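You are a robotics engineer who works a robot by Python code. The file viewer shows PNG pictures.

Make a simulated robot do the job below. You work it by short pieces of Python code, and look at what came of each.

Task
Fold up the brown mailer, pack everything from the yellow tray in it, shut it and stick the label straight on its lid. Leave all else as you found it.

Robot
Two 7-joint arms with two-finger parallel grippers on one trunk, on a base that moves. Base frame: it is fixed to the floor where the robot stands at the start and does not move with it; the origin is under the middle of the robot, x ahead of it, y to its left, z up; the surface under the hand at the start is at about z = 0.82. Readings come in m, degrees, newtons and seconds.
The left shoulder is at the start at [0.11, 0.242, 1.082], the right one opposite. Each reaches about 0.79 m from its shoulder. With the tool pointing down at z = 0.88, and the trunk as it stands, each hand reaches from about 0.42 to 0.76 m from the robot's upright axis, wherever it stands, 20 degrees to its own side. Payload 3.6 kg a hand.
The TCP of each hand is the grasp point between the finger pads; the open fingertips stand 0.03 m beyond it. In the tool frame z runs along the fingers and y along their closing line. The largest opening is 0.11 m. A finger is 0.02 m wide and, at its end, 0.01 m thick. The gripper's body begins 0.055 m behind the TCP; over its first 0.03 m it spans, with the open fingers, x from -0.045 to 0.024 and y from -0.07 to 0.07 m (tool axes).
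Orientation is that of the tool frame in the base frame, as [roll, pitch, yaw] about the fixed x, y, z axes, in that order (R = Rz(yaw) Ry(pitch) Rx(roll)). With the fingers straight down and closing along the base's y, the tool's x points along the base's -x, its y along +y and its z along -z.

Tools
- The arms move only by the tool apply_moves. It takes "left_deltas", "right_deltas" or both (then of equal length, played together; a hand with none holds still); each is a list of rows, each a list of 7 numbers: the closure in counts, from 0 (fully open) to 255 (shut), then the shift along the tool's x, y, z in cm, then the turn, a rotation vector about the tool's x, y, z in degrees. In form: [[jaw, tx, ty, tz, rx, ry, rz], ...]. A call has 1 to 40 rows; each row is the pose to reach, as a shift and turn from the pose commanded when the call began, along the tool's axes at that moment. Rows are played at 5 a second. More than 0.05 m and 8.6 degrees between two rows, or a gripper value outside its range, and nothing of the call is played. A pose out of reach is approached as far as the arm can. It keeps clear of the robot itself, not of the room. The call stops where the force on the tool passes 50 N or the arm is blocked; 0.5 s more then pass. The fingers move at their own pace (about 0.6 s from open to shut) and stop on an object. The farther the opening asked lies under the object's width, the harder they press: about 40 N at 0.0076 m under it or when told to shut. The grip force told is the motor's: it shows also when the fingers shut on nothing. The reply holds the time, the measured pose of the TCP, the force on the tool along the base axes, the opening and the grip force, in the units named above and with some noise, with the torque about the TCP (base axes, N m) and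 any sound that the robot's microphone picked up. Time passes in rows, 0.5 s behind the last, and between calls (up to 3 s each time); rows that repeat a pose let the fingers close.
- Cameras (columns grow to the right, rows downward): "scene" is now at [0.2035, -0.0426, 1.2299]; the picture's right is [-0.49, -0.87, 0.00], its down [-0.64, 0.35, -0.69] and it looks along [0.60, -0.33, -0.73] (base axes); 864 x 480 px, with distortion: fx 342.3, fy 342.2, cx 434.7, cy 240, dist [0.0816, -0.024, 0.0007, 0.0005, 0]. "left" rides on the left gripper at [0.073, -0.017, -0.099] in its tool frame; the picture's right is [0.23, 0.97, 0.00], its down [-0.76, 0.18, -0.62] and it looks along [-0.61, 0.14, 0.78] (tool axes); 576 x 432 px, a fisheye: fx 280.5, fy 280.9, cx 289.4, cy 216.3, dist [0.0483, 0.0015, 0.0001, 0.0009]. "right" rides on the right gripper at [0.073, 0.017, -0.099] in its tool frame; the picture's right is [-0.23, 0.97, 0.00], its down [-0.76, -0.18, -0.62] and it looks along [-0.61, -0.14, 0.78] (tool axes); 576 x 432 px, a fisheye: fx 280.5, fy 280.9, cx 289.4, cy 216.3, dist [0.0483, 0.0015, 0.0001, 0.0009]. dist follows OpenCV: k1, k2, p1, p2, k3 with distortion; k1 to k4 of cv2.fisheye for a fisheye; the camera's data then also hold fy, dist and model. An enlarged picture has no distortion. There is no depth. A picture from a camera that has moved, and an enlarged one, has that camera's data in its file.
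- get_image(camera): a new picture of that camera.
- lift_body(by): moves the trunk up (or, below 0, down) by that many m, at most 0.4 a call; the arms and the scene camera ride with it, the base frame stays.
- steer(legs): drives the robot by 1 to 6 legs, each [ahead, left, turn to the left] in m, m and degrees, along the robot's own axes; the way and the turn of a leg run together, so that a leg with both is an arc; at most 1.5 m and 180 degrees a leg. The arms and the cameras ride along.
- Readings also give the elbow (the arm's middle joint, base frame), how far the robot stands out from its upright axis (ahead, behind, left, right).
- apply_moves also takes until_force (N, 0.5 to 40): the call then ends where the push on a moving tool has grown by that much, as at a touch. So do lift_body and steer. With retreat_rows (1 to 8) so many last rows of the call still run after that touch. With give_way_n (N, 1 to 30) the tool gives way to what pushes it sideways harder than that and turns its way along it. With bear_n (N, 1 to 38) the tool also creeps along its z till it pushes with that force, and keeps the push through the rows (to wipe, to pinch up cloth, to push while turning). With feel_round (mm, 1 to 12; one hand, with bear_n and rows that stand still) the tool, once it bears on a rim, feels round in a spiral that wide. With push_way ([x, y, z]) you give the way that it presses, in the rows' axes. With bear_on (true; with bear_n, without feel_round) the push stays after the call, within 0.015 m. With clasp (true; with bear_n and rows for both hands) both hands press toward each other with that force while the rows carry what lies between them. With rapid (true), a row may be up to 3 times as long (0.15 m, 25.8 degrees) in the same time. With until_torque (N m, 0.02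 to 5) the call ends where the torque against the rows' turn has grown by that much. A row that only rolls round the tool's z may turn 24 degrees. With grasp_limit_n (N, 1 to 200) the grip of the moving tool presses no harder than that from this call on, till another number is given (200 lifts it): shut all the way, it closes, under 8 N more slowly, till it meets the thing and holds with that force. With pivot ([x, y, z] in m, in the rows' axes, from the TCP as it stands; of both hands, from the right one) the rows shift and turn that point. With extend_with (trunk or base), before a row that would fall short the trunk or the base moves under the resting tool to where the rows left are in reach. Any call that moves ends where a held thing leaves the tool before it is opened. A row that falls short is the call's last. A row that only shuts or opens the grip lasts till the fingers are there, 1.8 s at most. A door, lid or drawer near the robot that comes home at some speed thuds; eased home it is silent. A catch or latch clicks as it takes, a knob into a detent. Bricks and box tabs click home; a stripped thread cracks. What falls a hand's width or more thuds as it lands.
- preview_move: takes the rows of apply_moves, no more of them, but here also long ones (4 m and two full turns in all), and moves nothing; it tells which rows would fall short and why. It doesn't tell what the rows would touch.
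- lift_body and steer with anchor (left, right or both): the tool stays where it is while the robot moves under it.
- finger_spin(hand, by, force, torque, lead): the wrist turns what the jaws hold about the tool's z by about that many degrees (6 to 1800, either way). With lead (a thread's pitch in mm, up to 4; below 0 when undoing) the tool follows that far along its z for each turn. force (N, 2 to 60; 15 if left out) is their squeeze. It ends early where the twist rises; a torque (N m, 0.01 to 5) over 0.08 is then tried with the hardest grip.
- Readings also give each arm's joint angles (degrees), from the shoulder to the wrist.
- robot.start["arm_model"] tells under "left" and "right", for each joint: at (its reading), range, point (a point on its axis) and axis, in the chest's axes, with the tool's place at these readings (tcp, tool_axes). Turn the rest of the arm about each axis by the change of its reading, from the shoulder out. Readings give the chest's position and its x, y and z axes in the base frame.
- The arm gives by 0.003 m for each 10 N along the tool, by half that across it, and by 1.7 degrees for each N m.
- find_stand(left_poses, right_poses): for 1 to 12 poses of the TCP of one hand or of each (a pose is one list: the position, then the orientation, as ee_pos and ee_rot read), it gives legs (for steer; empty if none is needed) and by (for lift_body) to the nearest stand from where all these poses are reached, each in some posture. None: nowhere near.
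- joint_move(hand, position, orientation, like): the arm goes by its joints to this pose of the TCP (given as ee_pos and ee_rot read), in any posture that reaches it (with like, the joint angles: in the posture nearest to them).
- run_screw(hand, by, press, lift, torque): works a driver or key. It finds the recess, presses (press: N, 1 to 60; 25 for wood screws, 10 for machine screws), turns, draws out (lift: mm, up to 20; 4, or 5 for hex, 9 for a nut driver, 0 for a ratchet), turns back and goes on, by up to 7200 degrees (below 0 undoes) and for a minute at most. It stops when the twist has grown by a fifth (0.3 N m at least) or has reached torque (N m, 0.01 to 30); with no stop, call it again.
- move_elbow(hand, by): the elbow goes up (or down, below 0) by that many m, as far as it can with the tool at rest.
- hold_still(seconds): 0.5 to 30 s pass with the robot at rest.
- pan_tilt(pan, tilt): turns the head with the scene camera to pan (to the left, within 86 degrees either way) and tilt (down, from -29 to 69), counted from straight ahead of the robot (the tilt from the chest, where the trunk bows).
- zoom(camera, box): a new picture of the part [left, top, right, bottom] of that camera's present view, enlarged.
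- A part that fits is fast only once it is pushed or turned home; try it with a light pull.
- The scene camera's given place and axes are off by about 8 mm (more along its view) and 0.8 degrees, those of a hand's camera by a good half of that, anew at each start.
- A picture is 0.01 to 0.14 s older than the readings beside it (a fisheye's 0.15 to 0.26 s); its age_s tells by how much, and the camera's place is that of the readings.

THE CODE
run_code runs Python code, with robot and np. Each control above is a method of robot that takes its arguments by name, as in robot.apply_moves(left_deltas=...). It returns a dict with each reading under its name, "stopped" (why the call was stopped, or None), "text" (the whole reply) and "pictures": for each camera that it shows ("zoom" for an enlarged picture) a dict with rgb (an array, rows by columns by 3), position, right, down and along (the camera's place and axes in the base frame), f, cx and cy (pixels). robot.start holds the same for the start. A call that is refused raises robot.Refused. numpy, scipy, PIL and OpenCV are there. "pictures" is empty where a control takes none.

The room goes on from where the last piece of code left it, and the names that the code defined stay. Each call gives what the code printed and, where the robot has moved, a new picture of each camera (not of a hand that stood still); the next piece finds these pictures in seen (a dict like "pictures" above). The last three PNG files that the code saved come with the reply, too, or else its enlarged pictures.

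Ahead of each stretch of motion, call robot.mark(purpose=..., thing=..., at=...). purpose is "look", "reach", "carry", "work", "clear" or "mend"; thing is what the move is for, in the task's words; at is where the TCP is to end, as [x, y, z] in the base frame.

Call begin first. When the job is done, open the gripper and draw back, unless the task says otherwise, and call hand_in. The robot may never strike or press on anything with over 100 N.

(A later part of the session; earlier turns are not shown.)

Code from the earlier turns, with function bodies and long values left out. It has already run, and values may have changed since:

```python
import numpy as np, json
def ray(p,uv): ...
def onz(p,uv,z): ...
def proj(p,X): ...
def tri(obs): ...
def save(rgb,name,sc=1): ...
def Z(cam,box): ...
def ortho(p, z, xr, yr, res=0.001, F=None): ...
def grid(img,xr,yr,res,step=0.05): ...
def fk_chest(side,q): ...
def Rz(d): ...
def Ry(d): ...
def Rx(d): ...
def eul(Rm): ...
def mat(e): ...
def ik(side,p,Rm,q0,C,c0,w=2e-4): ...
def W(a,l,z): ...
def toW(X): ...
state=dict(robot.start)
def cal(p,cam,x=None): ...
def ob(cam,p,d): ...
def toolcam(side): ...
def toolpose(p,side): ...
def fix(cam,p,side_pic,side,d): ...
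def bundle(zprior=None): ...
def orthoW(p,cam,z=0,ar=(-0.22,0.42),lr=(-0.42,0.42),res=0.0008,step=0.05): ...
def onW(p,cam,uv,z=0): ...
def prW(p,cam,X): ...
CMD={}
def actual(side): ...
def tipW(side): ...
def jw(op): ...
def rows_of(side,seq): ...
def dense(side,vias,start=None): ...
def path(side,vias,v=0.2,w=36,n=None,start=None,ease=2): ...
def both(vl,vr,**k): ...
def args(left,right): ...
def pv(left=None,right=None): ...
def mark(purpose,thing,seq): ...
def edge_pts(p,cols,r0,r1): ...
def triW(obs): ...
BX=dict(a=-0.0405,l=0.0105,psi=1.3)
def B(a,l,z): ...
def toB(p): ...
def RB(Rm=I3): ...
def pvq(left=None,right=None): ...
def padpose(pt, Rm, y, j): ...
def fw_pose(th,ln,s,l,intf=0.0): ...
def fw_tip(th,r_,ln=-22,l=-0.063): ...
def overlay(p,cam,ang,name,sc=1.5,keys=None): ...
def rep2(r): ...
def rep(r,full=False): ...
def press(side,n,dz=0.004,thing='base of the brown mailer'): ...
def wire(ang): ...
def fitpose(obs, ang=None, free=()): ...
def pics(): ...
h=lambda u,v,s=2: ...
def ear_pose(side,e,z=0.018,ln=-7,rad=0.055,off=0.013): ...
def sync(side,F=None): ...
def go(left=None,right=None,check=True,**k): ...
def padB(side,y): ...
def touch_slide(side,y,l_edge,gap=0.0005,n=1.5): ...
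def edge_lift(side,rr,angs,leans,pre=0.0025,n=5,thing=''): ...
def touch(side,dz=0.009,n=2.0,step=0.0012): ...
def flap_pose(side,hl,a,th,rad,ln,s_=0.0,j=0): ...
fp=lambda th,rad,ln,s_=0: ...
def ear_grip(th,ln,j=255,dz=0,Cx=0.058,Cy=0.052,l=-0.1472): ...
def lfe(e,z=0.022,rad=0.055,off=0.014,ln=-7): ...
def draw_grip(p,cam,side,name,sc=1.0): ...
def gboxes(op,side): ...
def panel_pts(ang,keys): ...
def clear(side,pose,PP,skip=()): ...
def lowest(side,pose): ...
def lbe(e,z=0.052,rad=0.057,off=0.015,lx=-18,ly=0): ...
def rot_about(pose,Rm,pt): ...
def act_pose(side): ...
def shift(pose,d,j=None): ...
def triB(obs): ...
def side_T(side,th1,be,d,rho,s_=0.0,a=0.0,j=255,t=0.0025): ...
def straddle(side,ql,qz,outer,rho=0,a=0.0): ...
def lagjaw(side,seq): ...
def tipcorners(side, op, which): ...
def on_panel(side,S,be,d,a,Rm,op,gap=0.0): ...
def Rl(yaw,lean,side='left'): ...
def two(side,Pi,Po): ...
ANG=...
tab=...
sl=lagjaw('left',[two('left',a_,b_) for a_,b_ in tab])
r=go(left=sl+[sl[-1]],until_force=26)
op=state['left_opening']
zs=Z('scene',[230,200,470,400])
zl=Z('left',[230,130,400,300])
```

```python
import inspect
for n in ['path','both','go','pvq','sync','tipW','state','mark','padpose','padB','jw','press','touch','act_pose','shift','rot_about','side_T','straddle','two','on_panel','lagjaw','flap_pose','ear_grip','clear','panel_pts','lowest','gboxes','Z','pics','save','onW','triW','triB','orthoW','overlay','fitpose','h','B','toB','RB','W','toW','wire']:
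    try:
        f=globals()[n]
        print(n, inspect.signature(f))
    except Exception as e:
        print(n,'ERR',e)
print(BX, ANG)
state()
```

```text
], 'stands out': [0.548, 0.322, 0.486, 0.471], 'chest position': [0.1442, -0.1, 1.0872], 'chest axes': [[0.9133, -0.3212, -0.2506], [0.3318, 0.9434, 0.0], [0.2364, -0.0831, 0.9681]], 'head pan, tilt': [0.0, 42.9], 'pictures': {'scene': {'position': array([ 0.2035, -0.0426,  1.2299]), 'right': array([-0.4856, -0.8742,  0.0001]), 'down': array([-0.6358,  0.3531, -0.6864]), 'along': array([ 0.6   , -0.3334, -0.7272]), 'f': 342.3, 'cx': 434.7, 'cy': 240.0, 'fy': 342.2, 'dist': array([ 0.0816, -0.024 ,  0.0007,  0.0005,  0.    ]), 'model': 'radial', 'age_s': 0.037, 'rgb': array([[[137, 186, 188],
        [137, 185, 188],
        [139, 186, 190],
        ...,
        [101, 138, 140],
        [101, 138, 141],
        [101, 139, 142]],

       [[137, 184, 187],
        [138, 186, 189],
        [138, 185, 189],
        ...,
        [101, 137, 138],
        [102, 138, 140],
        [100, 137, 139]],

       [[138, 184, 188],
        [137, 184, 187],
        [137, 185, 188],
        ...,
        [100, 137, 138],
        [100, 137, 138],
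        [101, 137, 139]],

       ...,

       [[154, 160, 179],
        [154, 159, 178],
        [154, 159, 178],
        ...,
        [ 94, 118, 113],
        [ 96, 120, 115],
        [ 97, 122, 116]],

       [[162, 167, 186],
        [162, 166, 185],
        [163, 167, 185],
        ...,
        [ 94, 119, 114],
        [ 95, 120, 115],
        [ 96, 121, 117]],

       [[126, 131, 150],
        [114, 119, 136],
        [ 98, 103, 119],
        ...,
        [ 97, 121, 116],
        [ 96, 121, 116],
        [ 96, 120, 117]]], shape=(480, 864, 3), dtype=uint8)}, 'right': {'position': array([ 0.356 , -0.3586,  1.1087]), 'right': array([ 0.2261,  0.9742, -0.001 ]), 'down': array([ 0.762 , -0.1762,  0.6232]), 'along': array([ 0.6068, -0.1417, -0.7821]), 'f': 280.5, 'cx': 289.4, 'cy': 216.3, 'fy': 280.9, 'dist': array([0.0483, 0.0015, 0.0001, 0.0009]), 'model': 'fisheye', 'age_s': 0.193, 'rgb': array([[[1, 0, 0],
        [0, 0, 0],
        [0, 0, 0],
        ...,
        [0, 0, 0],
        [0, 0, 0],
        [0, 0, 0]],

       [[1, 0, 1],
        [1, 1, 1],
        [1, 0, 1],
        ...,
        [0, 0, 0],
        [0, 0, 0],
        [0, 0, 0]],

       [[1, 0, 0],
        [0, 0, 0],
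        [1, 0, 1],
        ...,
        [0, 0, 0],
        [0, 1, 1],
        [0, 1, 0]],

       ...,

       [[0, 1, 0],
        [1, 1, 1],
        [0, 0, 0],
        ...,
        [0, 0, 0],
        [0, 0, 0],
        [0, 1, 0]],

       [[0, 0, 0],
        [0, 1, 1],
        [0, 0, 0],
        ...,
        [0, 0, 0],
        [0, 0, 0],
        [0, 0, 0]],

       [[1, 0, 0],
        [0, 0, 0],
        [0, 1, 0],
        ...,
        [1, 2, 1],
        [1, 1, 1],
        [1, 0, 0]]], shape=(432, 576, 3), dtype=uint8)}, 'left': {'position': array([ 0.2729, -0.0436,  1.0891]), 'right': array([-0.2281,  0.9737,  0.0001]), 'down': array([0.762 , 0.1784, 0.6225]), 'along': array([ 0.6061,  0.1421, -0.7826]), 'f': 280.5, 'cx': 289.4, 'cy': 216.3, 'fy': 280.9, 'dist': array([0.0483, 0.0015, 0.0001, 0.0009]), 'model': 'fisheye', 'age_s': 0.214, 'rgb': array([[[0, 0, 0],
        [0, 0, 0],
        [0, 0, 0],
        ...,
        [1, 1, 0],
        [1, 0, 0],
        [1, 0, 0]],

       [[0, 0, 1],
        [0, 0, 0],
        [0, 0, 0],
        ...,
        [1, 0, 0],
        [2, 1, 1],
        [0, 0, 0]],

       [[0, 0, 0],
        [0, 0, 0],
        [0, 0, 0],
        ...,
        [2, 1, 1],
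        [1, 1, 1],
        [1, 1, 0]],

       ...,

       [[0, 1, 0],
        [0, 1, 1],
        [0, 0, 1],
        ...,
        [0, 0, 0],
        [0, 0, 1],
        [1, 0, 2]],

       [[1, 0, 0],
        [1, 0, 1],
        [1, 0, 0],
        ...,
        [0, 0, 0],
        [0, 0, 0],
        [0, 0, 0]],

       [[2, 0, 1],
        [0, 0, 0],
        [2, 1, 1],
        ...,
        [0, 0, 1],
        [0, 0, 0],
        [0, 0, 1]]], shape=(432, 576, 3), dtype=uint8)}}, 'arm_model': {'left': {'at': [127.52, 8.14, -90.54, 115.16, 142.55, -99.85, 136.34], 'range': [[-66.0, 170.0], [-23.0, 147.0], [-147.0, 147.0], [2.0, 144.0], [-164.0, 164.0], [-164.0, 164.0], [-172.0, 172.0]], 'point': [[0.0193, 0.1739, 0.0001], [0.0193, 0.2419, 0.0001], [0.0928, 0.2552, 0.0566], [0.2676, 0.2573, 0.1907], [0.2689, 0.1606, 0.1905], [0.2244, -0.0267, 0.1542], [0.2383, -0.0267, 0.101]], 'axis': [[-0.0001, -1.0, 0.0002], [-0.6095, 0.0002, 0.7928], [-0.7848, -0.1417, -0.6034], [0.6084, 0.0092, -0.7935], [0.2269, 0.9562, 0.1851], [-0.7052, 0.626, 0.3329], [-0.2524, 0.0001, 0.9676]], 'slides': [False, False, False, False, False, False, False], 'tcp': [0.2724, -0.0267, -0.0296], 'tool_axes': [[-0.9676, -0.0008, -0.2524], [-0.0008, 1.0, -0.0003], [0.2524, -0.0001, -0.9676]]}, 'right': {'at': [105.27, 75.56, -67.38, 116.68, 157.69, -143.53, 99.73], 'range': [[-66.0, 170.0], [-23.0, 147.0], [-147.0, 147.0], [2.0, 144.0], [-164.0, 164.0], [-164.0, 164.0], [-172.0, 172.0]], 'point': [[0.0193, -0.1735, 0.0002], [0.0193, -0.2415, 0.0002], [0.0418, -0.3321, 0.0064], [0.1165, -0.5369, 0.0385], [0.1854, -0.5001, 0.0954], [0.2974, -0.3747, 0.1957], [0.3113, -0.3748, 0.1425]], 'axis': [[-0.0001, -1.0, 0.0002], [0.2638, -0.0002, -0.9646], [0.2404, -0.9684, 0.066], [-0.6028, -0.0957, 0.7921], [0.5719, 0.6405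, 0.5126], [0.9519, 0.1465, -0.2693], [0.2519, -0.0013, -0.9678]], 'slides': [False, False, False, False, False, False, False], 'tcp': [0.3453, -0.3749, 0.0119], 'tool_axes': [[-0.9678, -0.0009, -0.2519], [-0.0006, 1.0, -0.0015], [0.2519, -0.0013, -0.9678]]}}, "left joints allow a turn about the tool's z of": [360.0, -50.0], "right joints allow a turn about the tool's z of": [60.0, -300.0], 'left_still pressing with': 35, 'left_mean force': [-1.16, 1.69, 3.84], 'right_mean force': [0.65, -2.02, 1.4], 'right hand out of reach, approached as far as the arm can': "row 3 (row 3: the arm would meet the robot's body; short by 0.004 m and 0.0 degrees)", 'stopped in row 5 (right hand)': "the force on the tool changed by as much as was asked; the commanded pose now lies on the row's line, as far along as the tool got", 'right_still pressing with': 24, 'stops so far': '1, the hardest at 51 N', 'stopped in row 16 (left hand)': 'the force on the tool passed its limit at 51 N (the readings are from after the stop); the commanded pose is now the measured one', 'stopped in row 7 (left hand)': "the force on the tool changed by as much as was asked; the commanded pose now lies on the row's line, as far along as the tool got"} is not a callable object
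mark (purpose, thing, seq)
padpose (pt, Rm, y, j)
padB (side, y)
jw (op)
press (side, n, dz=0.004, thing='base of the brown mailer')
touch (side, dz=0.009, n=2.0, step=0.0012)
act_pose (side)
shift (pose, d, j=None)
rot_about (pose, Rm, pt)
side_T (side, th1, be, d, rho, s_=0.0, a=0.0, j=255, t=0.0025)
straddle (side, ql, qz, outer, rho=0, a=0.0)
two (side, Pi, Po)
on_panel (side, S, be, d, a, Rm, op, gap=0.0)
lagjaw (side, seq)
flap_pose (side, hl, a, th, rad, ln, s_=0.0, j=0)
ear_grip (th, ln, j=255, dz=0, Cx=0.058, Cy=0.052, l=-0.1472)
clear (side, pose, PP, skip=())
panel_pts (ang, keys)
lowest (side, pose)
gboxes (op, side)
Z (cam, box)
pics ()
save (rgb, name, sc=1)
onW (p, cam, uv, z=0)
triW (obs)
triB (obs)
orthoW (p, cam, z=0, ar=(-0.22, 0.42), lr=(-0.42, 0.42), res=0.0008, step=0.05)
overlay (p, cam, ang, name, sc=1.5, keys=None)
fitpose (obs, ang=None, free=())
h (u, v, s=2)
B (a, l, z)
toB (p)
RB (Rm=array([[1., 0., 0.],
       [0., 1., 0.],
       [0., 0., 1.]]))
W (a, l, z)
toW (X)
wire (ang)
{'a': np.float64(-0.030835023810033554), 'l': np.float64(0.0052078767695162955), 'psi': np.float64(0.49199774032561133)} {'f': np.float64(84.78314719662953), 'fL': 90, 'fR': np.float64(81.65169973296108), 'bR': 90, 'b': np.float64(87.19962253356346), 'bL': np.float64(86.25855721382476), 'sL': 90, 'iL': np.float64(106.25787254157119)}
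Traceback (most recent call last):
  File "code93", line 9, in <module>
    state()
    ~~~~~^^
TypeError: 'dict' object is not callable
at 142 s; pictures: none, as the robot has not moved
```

```python
P=pics()
save(P['scene']['rgb'],'a.png',1.5); save(P['left']['rgb'],'b.png',2); save(P['right']['rgb'],'c.png',2)
print(act_pose('left'),act_pose('right'))
```

```text
(171.14395821527435, array([-0.1053,  0.1394,  0.0286]), array([[ 0.7513, -0.66  , -0.0082],
       [ 0.66  ,  0.7512,  0.0067],
       [ 0.0017, -0.0105,  0.9999]])) (np.float64(255.0), array([-0.012 , -0.1378,  0.0247]), array([[ 0.9655, -0.0039, -0.2605],
       [ 0.0034,  1.    , -0.0027],
       [ 0.2605,  0.0017,  0.9655]]))
at 142 s; pictures: a.png, b.png, c.png
```

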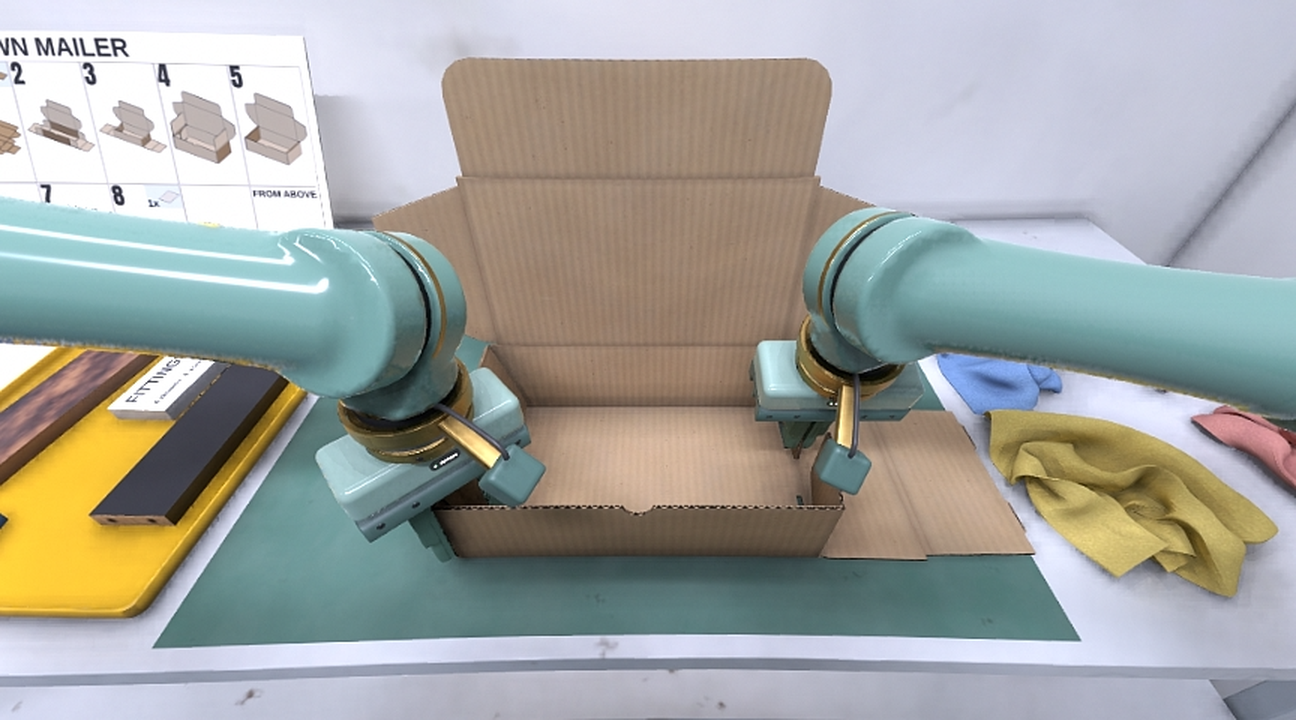

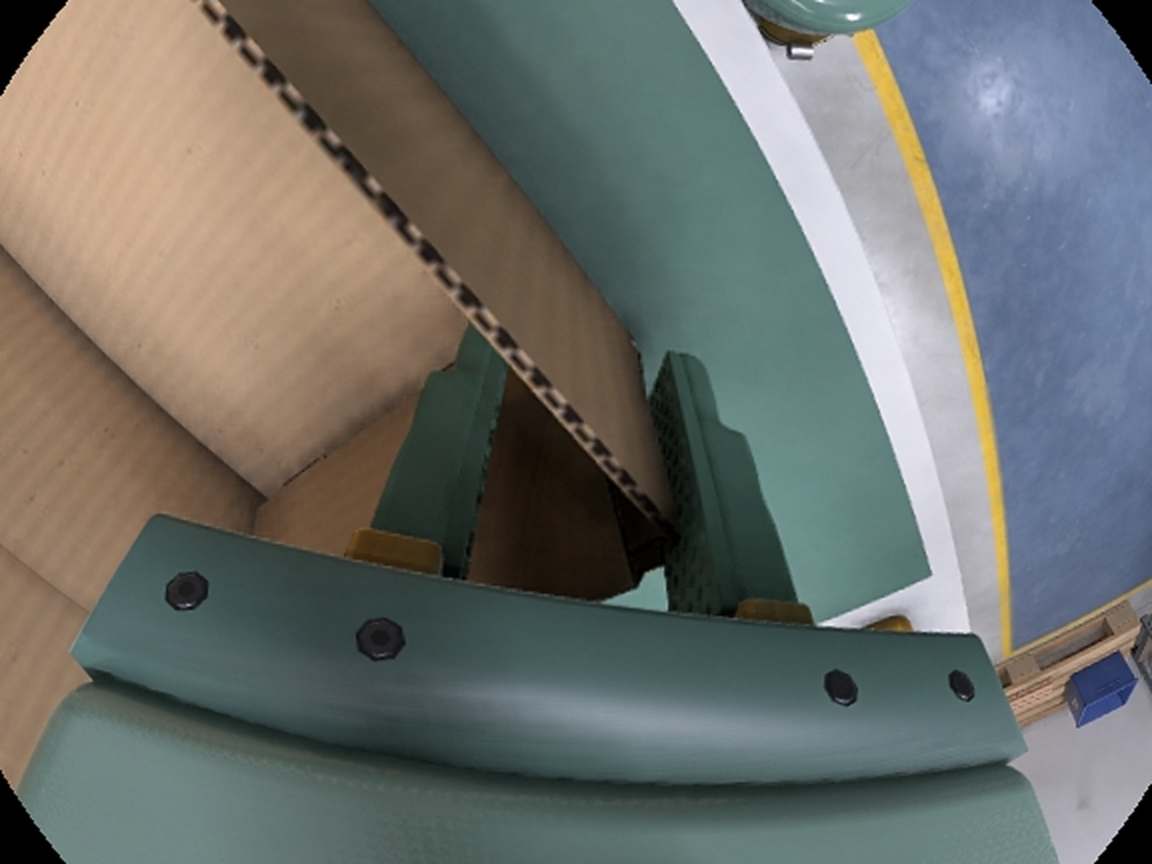

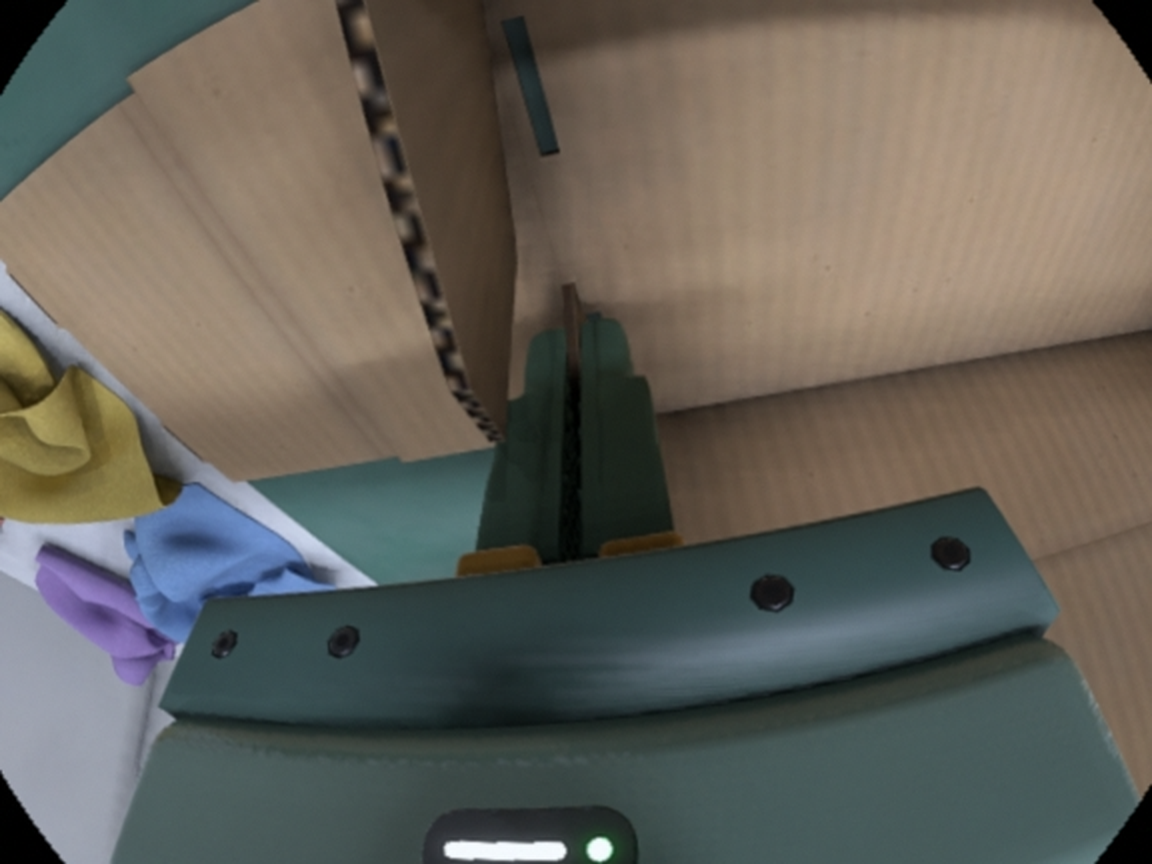

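```python
z1=Z('scene',[270,200,400,300]); z2=Z('left',[100,150,360,330]); z3=Z('right',[380,100,576,300])
save(z1['rgb'],'a.png');save(z2['rgb'],'b.png');save(z3['rgb'],'c.png')
print({k:state[k] for k in ['left_wrist_force','left_opening','left_gripper_force','right_wrist_force','right_opening','left_joint angles','right_joint angles']})
print(padB('left',-state['left_opening']/2),padB('left',state['left_opening']/2))
```

```text
{'left_wrist_force': [-0.8, 2.7, 4.5], 'left_opening': 0.0364, 'left_gripper_force': 6.4, 'right_wrist_force': [0.4, -2.0, 1.5], 'right_opening': 0.0021, 'left_joint angles': [119.4, 38.8, -109.4, 123.5, 120.3, -89.5, 150.3], 'right_joint angles': [96.0, 37.4, -84.4, 114.0, 104.1, -108.5, 110.1]}
[-0.0614  0.121   0.0278] [-0.0852  0.1486  0.0274]
at 142 s; pictures: a.png, b.png, c.png
```

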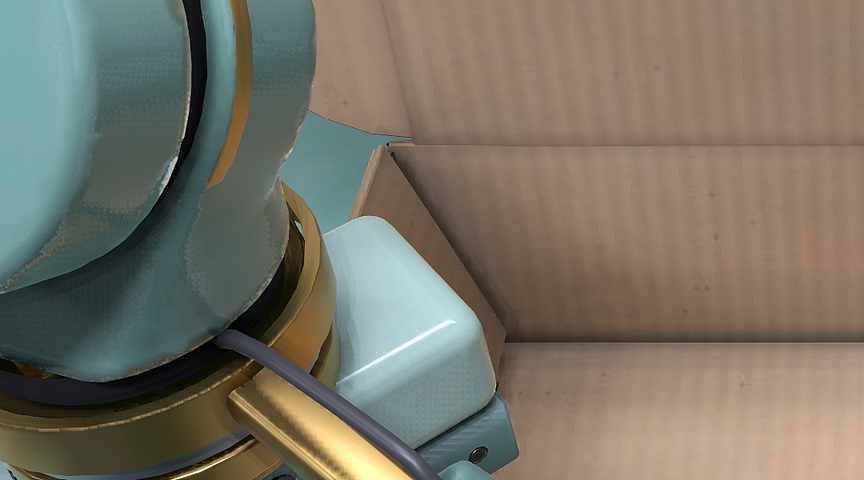

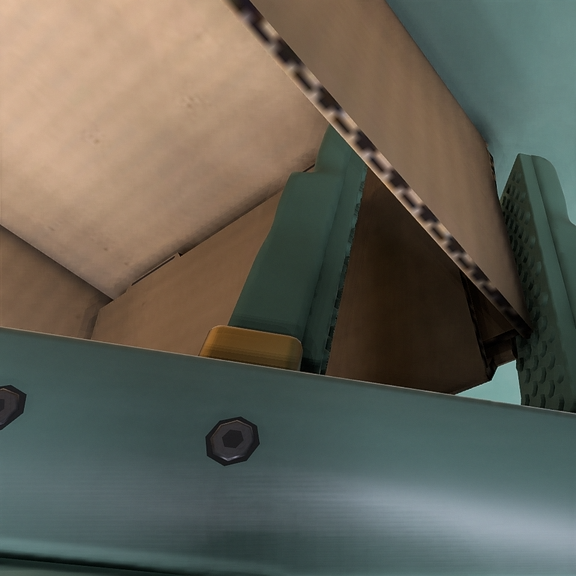

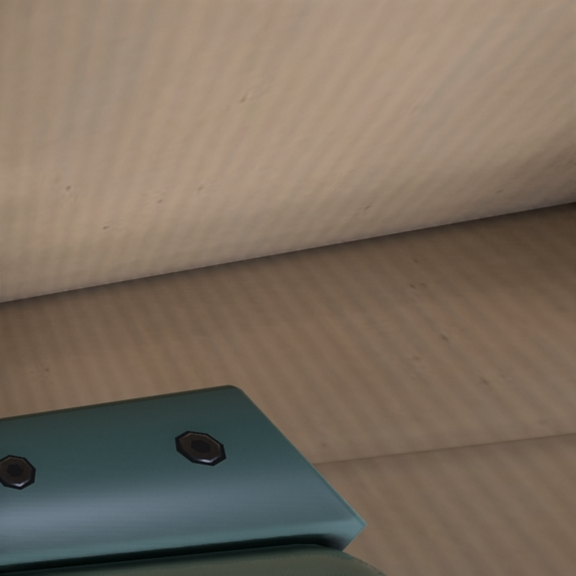

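```python
tp,Rw=tipW('left'); j0=CMD['left'][0]; op0=0.11*(1-j0/255); print(op0)
Po=toB(tp+Rw@[0,0.0364/2,0]); print(Po)
psi0=np.degrees(np.arctan2(Rw[1,0],Rw[0,0]))-BX['psi']; print(psi0)
seq=[]
for k,(op,dps,dz) in enumerate([(0.032,2,0.001),(0.028,4,0.002),(0.024,6,0.0035),(0.020,7.5,0.005)]):
    Rm=Rz(psi0+dps)
    seq.append(padpose(Po-[0,0,dz],Rm,(op+0.001)/2,jw(op)))
seq=lagjaw('left',seq); seq.append(seq[-1])
mark('work','left inner wall of the brown mailer',seq)
r=go(left=seq,until_force=18)
print(padB('left',-state['left_opening']/2),padB('left',state['left_opening']/2))
print(r['text'][-600:])
z1=Z('scene',[270,200,400,300]); z2=Z('left',[100,150,360,330])
save(z1['rgb'],'a.png');save(z2['rgb'],'b.png')
```

```text
0.036173194495371847
[-0.0846  0.1486  0.027 ]
40.515393990455394
t=143.3 stopped=None
 l tcp[-0.1091  0.1462  0.0522] tip[-0.1088  0.1459  0.0222] F[0.1 0.3 0. ] T[-0.26 -0.19 -0.07] op 0.0203 gf 5.0 elb[-0.18  0.42  0.32] q[ 120   40 -111  125  119  -88  157]
 r tcp[-0.0201 -0.1375  0.0536] tip[-0.0123 -0.1374  0.0246] F[-0.9 -0.3  0.4] T[ 0.05 -0.13 -0.02] op 0.0021 gf 39.8 elb[-0.17 -0.41  0.23] q[  96   37  -84  114  104 -108  110]
 >> left joints allow a turn about the tool's z of: [360.0, -40.0] | stops so far: 1, the hardest at 51 N
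   mean left [-0.83 -0.3   2.77]
   mean right [ 0.38 -0.83  0.6 ]
   box tip left [-0.0768  0.1413  0.0212] planned [-0.0768  0.1416  0.022 ] rot err [-0.6 -0.4  0.4]
[-0.0692  0.1346  0.0213] [-0.0844  0.1481  0.0211]
 -0.91, 0.6]
right_ft_torque: [0.0, -0.14, -0.02]
right_opening: 0.0021
right_gripper_force: 39.8
right_joint angles: [95.9, 37.4, -84.3, 114.2, 104.0, -108.5, 110.0]
right_elbow: [0.275, -0.5783, 1.0465]
left joints allow a turn about the tool's z of: [360.0, -40.0]
trunk travel left (down, up): [-0.201, 0.562]
robot x, y, heading: [0.0584, -0.0701, -19.3]
stands out: [0.547, 0.322, 0.492, 0.471]
chest position: [0.1445, -0.1003, 1.0871]
chest axes: [[0.9131, -0.3212, -0.2509], [0.3319, 0.9433, 0.0001], [0.2367, -0.0834, 0.968]]
head pan, tilt: [0.0, 42.9]
stops so far: 1, the hardest at 51 N
at 143 s; pictures: scene, left, a.png, b.png
```

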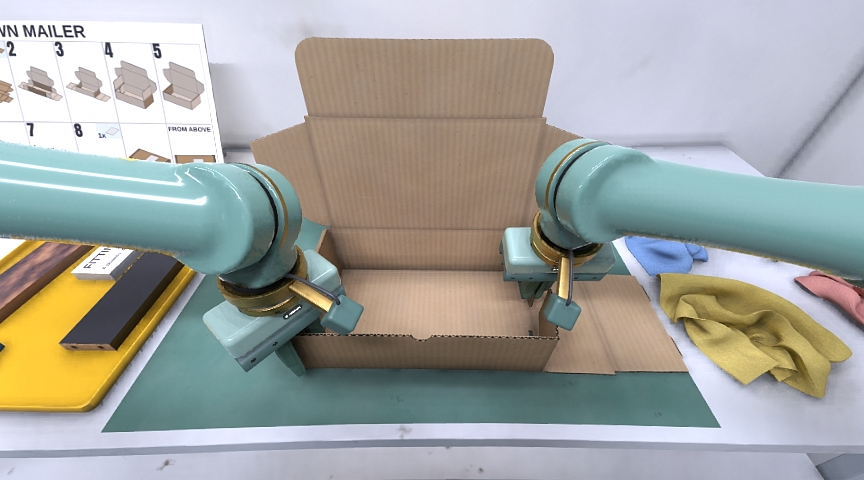

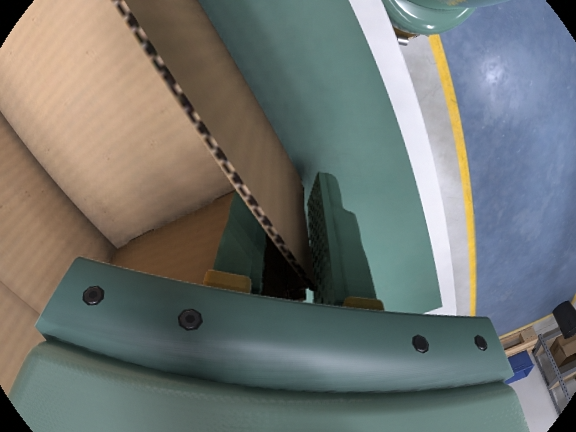

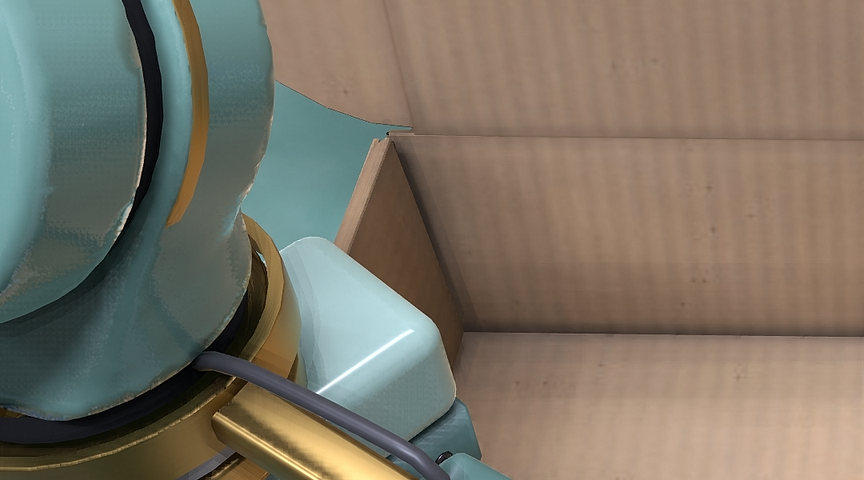

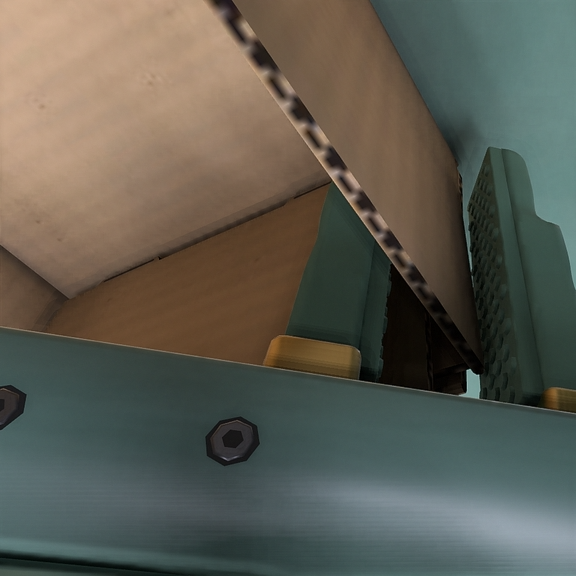

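```python
P=pics()
ANG.update(f=89,iL=175)
zs=Z('scene',[270,200,570,390]); zl=Z('left',[60,150,260,300]); zl2=Z('left',[250,160,370,310])
overlay(zs,'scene',ANG,'a.png',1.5,keys=['base','b','f','sL','iL','slot0','slot1','slot2','slot3','sR'])
save(zl['rgb'],'b.png',1.7); save(np.clip(zl2['rgb']*2.0,0,255),'c.png',1.7)
```

```text
at 143 s; pictures: a.png, b.png, c.png
```

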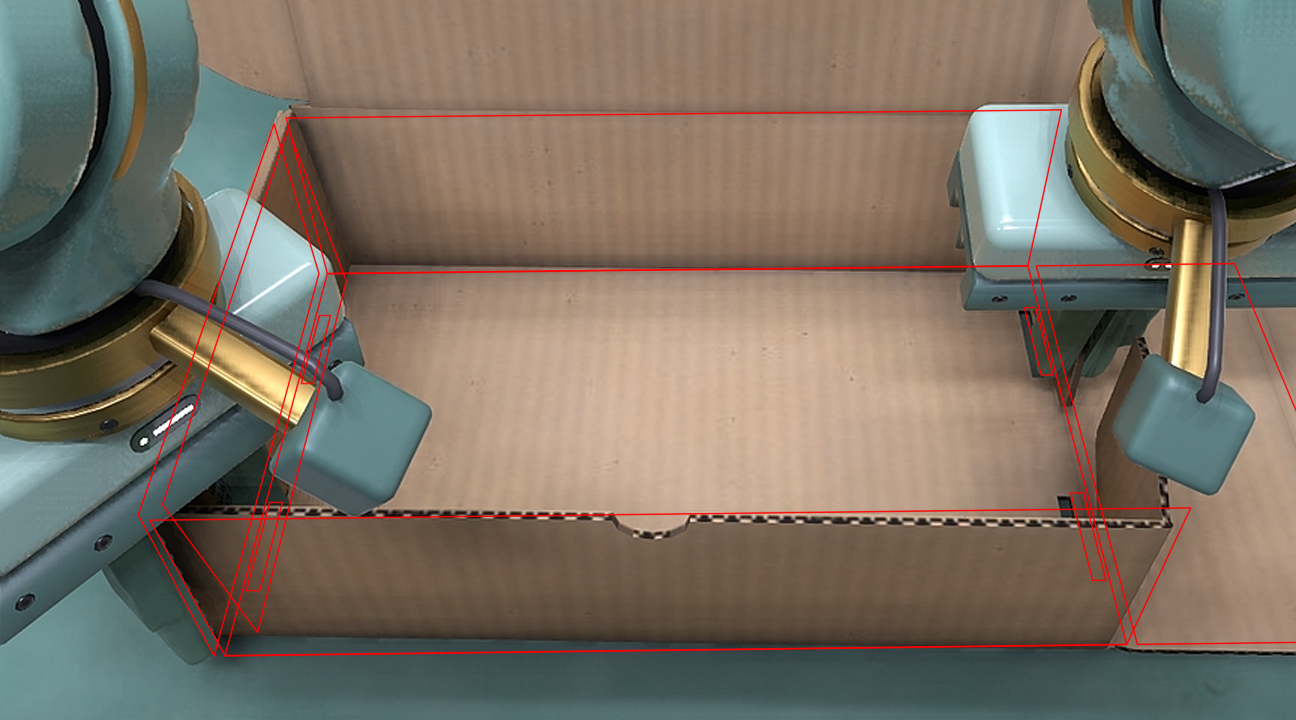

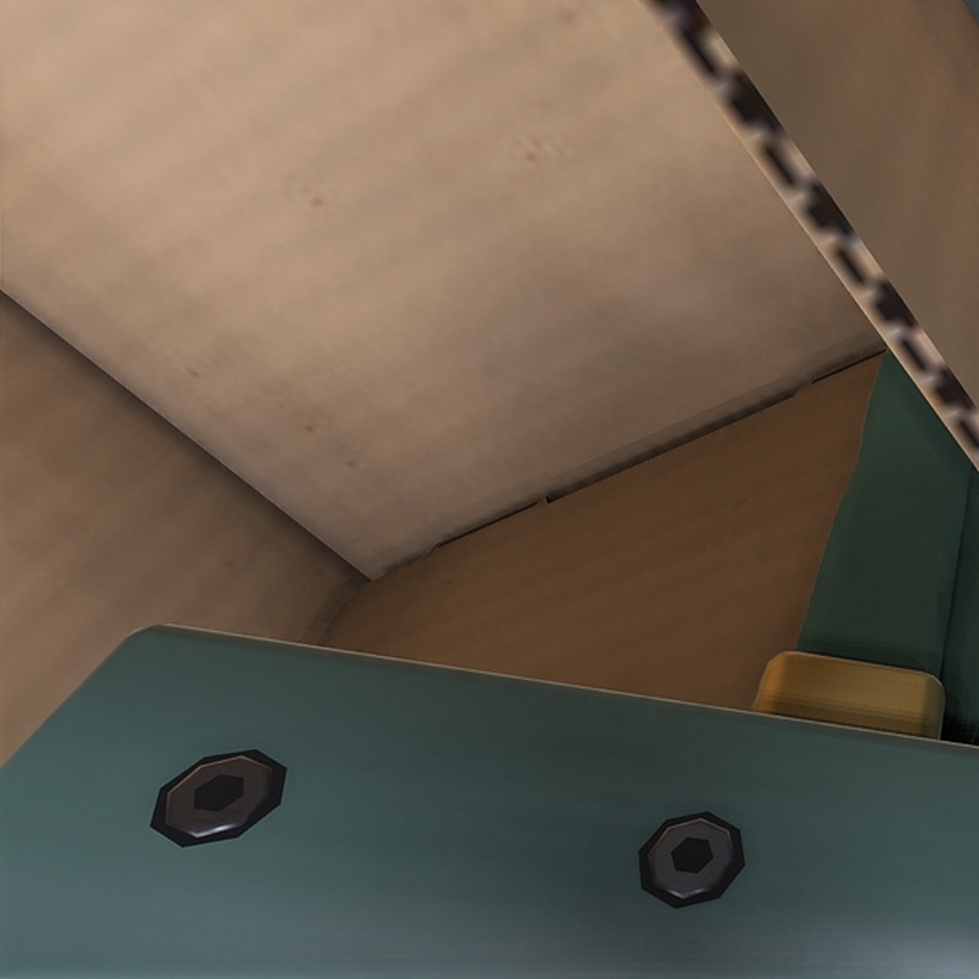

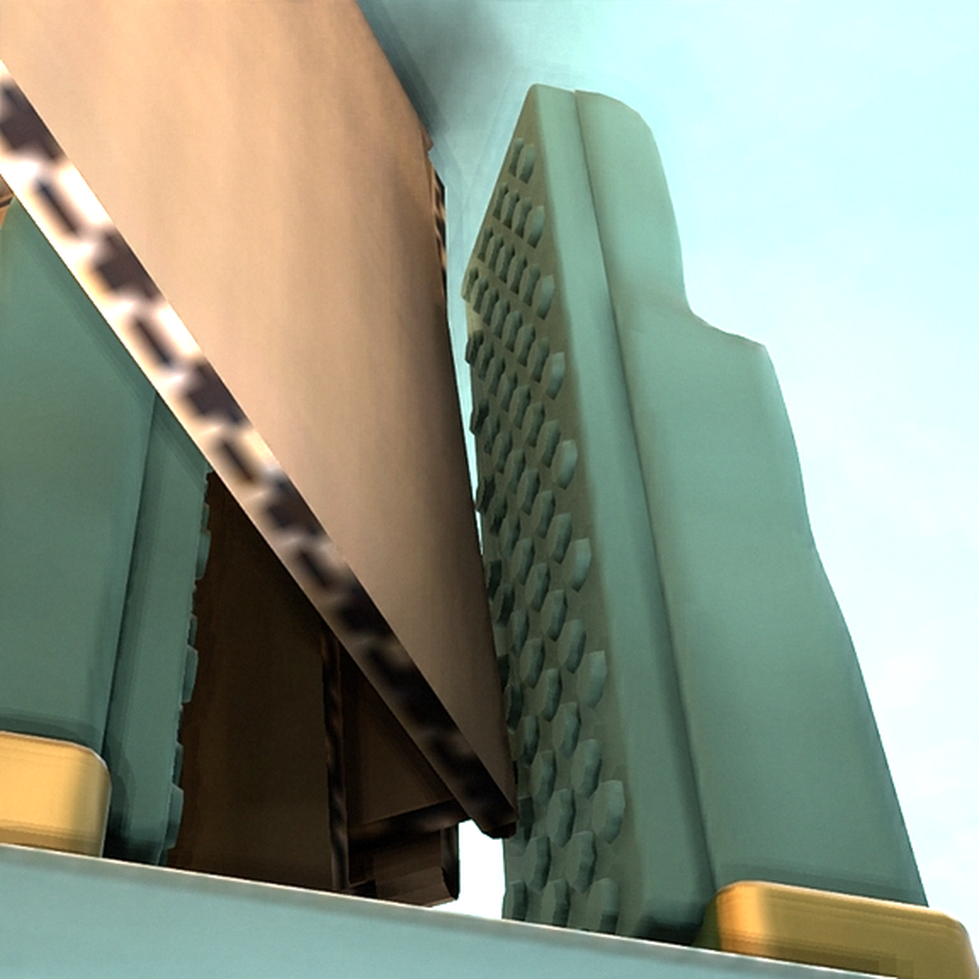

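```python
zr=Z('right',[200,0,340,140]); 
zs2=Z('scene',[480,290,600,385]); zs3=Z('scene',[270,310,370,385])
save(zr['rgb'],'a.png',1.5); save(zs2['rgb'],'b.png',1.5); save(zs3['rgb'],'c.png',1.5)
```

```text
at 143 s; pictures: a.png, b.png, c.png
```

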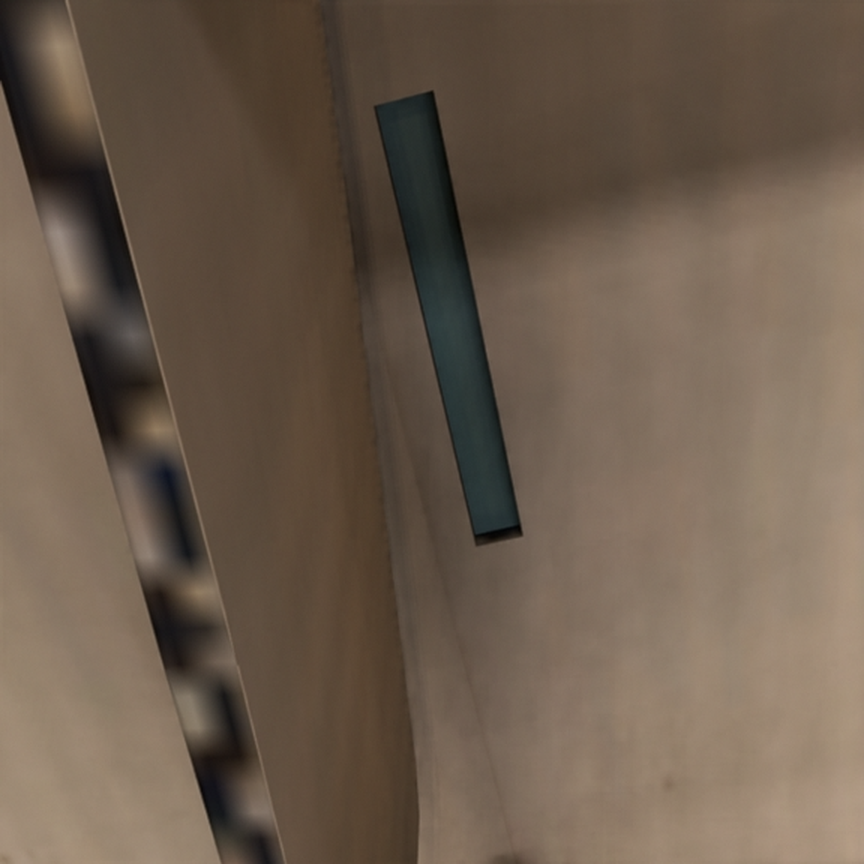

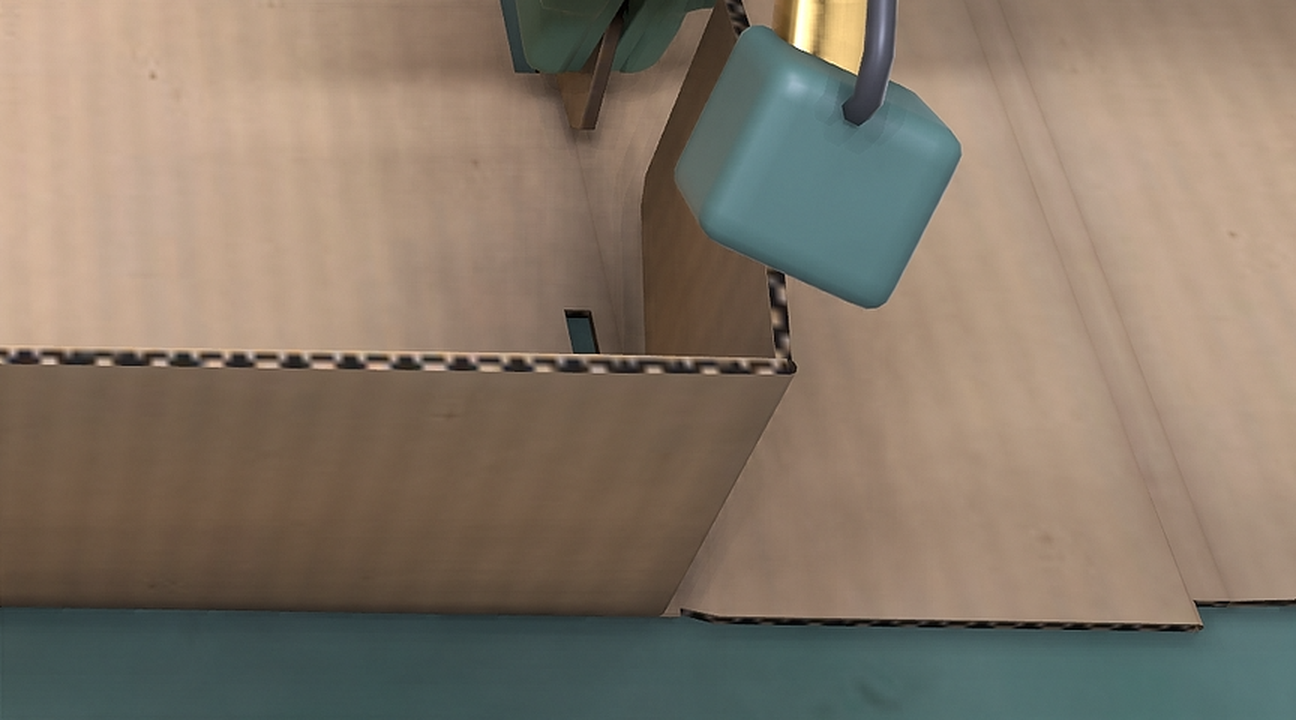

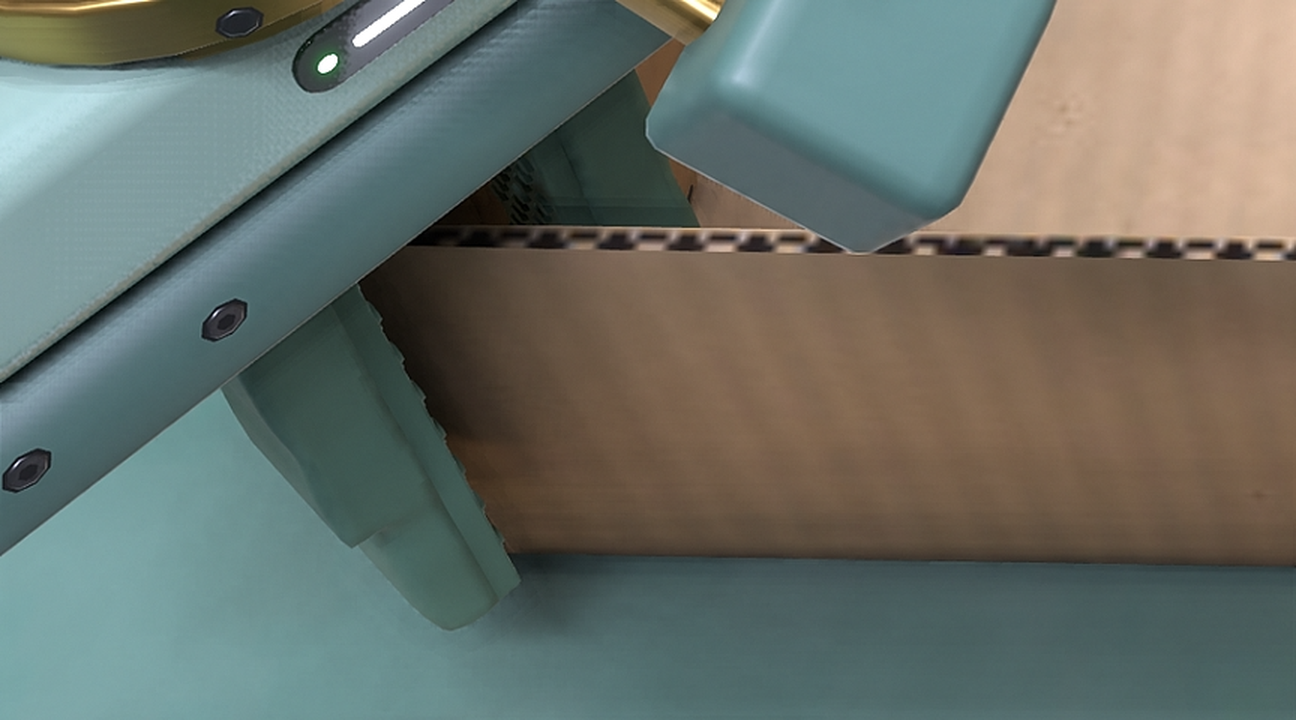

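```python
hs=lambda u,v:h(u,v,1.5)
obs=[(zr,'right',hs(433,91),'slot2',1),(zr,'right',hs(375,106),'slot2',2),(zr,'right',hs(523,536),'slot2',0),(zr,'right',hs(476,546),'slot2',3),
     (zs2,'scene',hs(564,309),'slot2',0),(zs2,'scene',hs(591,310),'slot2',3),(zs2,'scene',hs(792,366),'f',3),(zl2,'left',h(505,828,1.7),'f',2)]
ANG=fitpose(obs,ANG,free=('f',))
for nm,uv in [('tabB far',(432,549)),('tabB near',(541,496)),('slot near',(548,500)),('tabF',(805,384)),('corner',(373,580)),('edge mid',(670,448))]:
    print(nm, toB(onW(zl,'left',h(*uv,1.7),0.001)))
print(toB(onW(zs3,'scene',hs(520,552),-0.001)),toB(onW(zs2,'scene',hs(663,614),-0.001)), toB(onW(zs,'scene',hs(352,265),0.001)),toB(onW(zs,'scene',hs(960,270),0.001)))
print(padB('left',-state['left_opening']/2),padB('left',state['left_opening']/2), BX)
overlay(zl,'left',ANG,'a.png',1.7,keys=['base','b','f','sL','iL','slot0','slot1']); overlay(zl2,'left',ANG,'b.png',1.7,keys=['base','b','f','sL','iL','slot0','slot1'])
```

```text
fit [-0.028   0.009  -1.2352 86.5121] res mm [-0.  -0.2  0.1 -0.1  0.   0.2  0.2  0.3  0.4  0.1  0.1 -0.1  0.4 -0.1  0.3  2. ]
tabB far [[0.0587 0.1369 0.    ]]
tabB near [[0.0297 0.1357 0.    ]]
slot near [[0.0292 0.137  0.    ]]
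tabF [[-0.0289  0.1361  0.    ]]
corner [[0.0761 0.138  0.    ]]
edge mid [[0.0007 0.1371 0.    ]]
[[-0.082   0.1439 -0.002 ]] [[-0.0818 -0.1463 -0.002 ]] [[0.0805 0.1351 0.    ]] [[ 0.0816 -0.1189  0.    ]]
[-0.076   0.1286  0.0213] [-0.0916  0.1416  0.0211] {'a': np.float64(-0.027963587264513177), 'l': np.float64(0.009005341300996506), 'psi': np.float64(-1.2352144694377991)}
at 143 s; pictures: a.png, b.png
```

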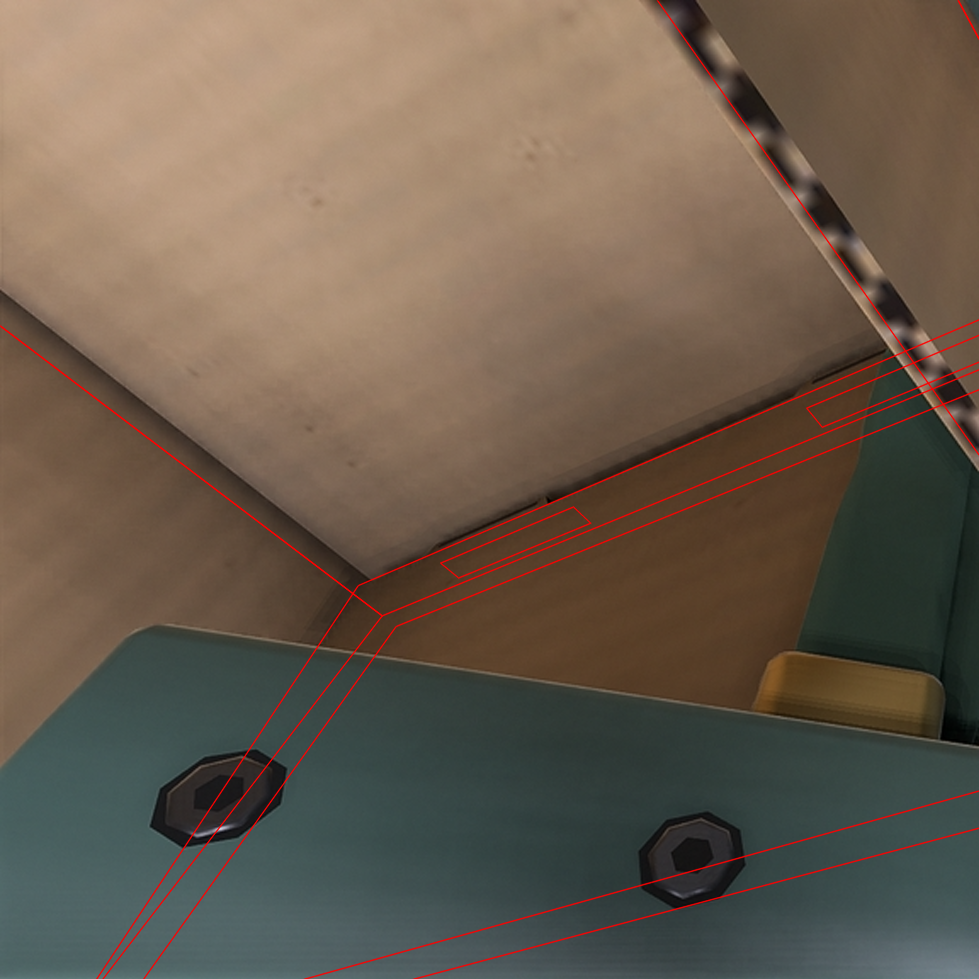

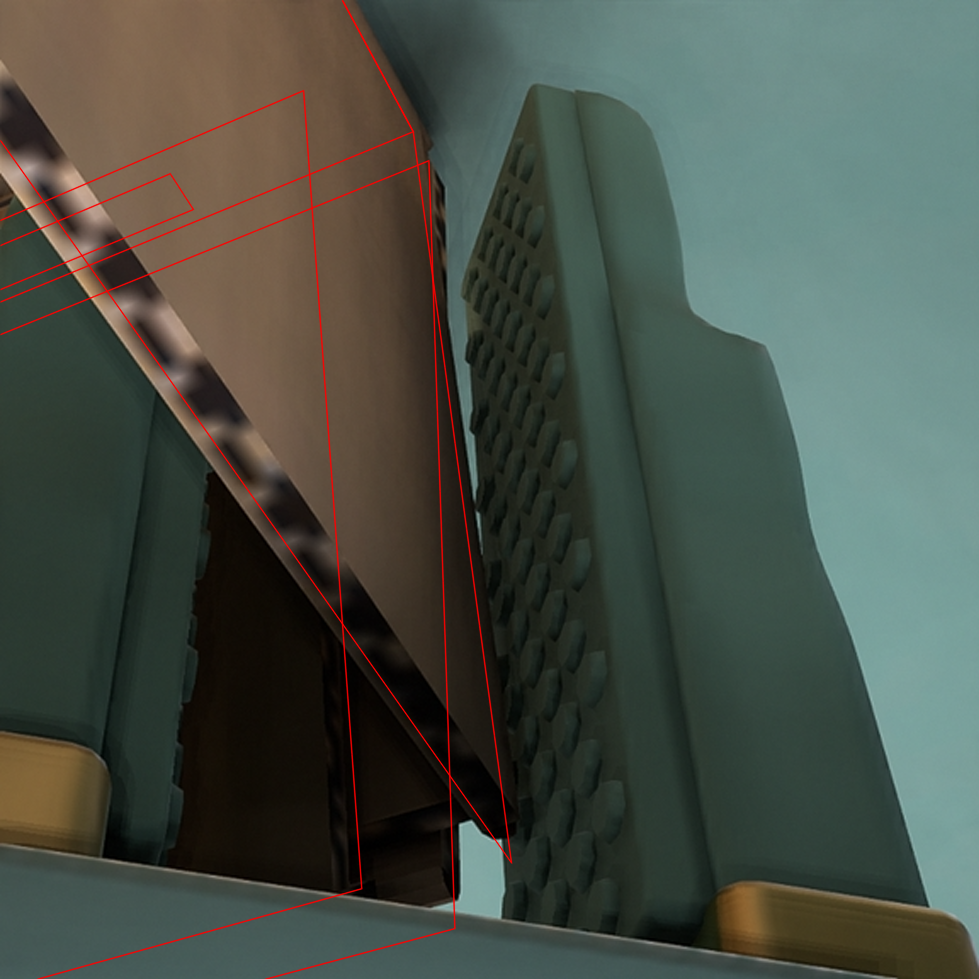

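```python
seq=[]
for ps,ql in [(45,0.1368),(38,0.1378),(30,0.139),(22,0.140),(14,0.1408),(7,0.1413),(2,0.1415),(0,0.1415),(0,0.1415)]:
    s_,c_=np.sin(np.radians(ps)),np.cos(np.radians(ps))
    Pi=np.array([-0.0822+0.01*c_,ql-0.01*s_]); y=np.array([-s_,c_])
    op=max((np.array([-0.083,0.152])-Pi)@y,(np.array([-0.086,0.147])-Pi)@y)
    c=Pi+op/2*y; print(ps,np.round(c,4),round(op,4))
    seq.append((255,B(c[0],c[1],0.0212-0.002*(1-ps/50)),RB(Rz(ps))))
print(toB(tipW('left')[0]))
mark('work','left inner wall of the brown mailer',seq)
r=go(left=seq,grasp_limit_n=9,until_force=20)
print(padB('left',-state['left_opening']/2),padB('left',state['left_opening']/2))
print([l for l in r['text'].split('\n') if 'sound' in l or 'click' in l or 'hear' in l])
z1=Z('scene',[270,200,420,380]); z2=Z('left',[150,60,400,310])
save(z1['rgb'],'a.png');save(z2['rgb'],'b.png',1.5)
```

```text
45 [-0.0827  0.1373] 0.0213
38 [-0.0809  0.1401] 0.0214
30 [-0.0786  0.1428] 0.0203
22 [-0.0764  0.1448] 0.0184
14 [-0.0744  0.146 ] 0.0158
7 [-0.0731  0.1466] 0.0131
2 [-0.0724  0.1468] 0.0112
0 [-0.0722  0.1468] 0.0105
0 [-0.0722  0.1468] 0.0105
[-0.0838  0.1353  0.022 ]
t=145.6 stopped=stopped in row 9 (left hand): the held thing left the tool; the commanded pose is now the measured one
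 l tcp[-0.0978  0.1546  0.0513] tip[-0.0975  0.1543  0.0213] F[-0.2 -0.8  0.4] T[-0.02  0.   -0.13] op 0.0159 gf 4.6 elb[-0.18  0.43  0.29] q[ 114   43 -104  123  119  -94  108]
 r tcp[-0.0203 -0.1357  0.0542] tip[-0.0127 -0.1353  0.0252] F[-0.1  0.3  1.3] T[ 0.05 -0.02  0.05] op 0.0023 gf 39.8 elb[-0.17 -0.41  0.23] q[  96   37  -84  114  104 -108  109]
 >> left joints allow a turn about the tool's z of: [320.0, -90.0] | stops so far: 1, the hardest at 51 N | stopped in row 9 (left hand): the held thing left the tool; the commanded pose is now the measured one
   box tip left [-0.0727  0.1438  0.0203] planned [-0.0722  0.1467  0.0192] rot err [-0.5 -0.5  1.7]
[-0.0724  0.1358  0.0204] [-0.0729  0.1517  0.0202]
[]
at 146 s; pictures: scene, left, a.png, b.png
```

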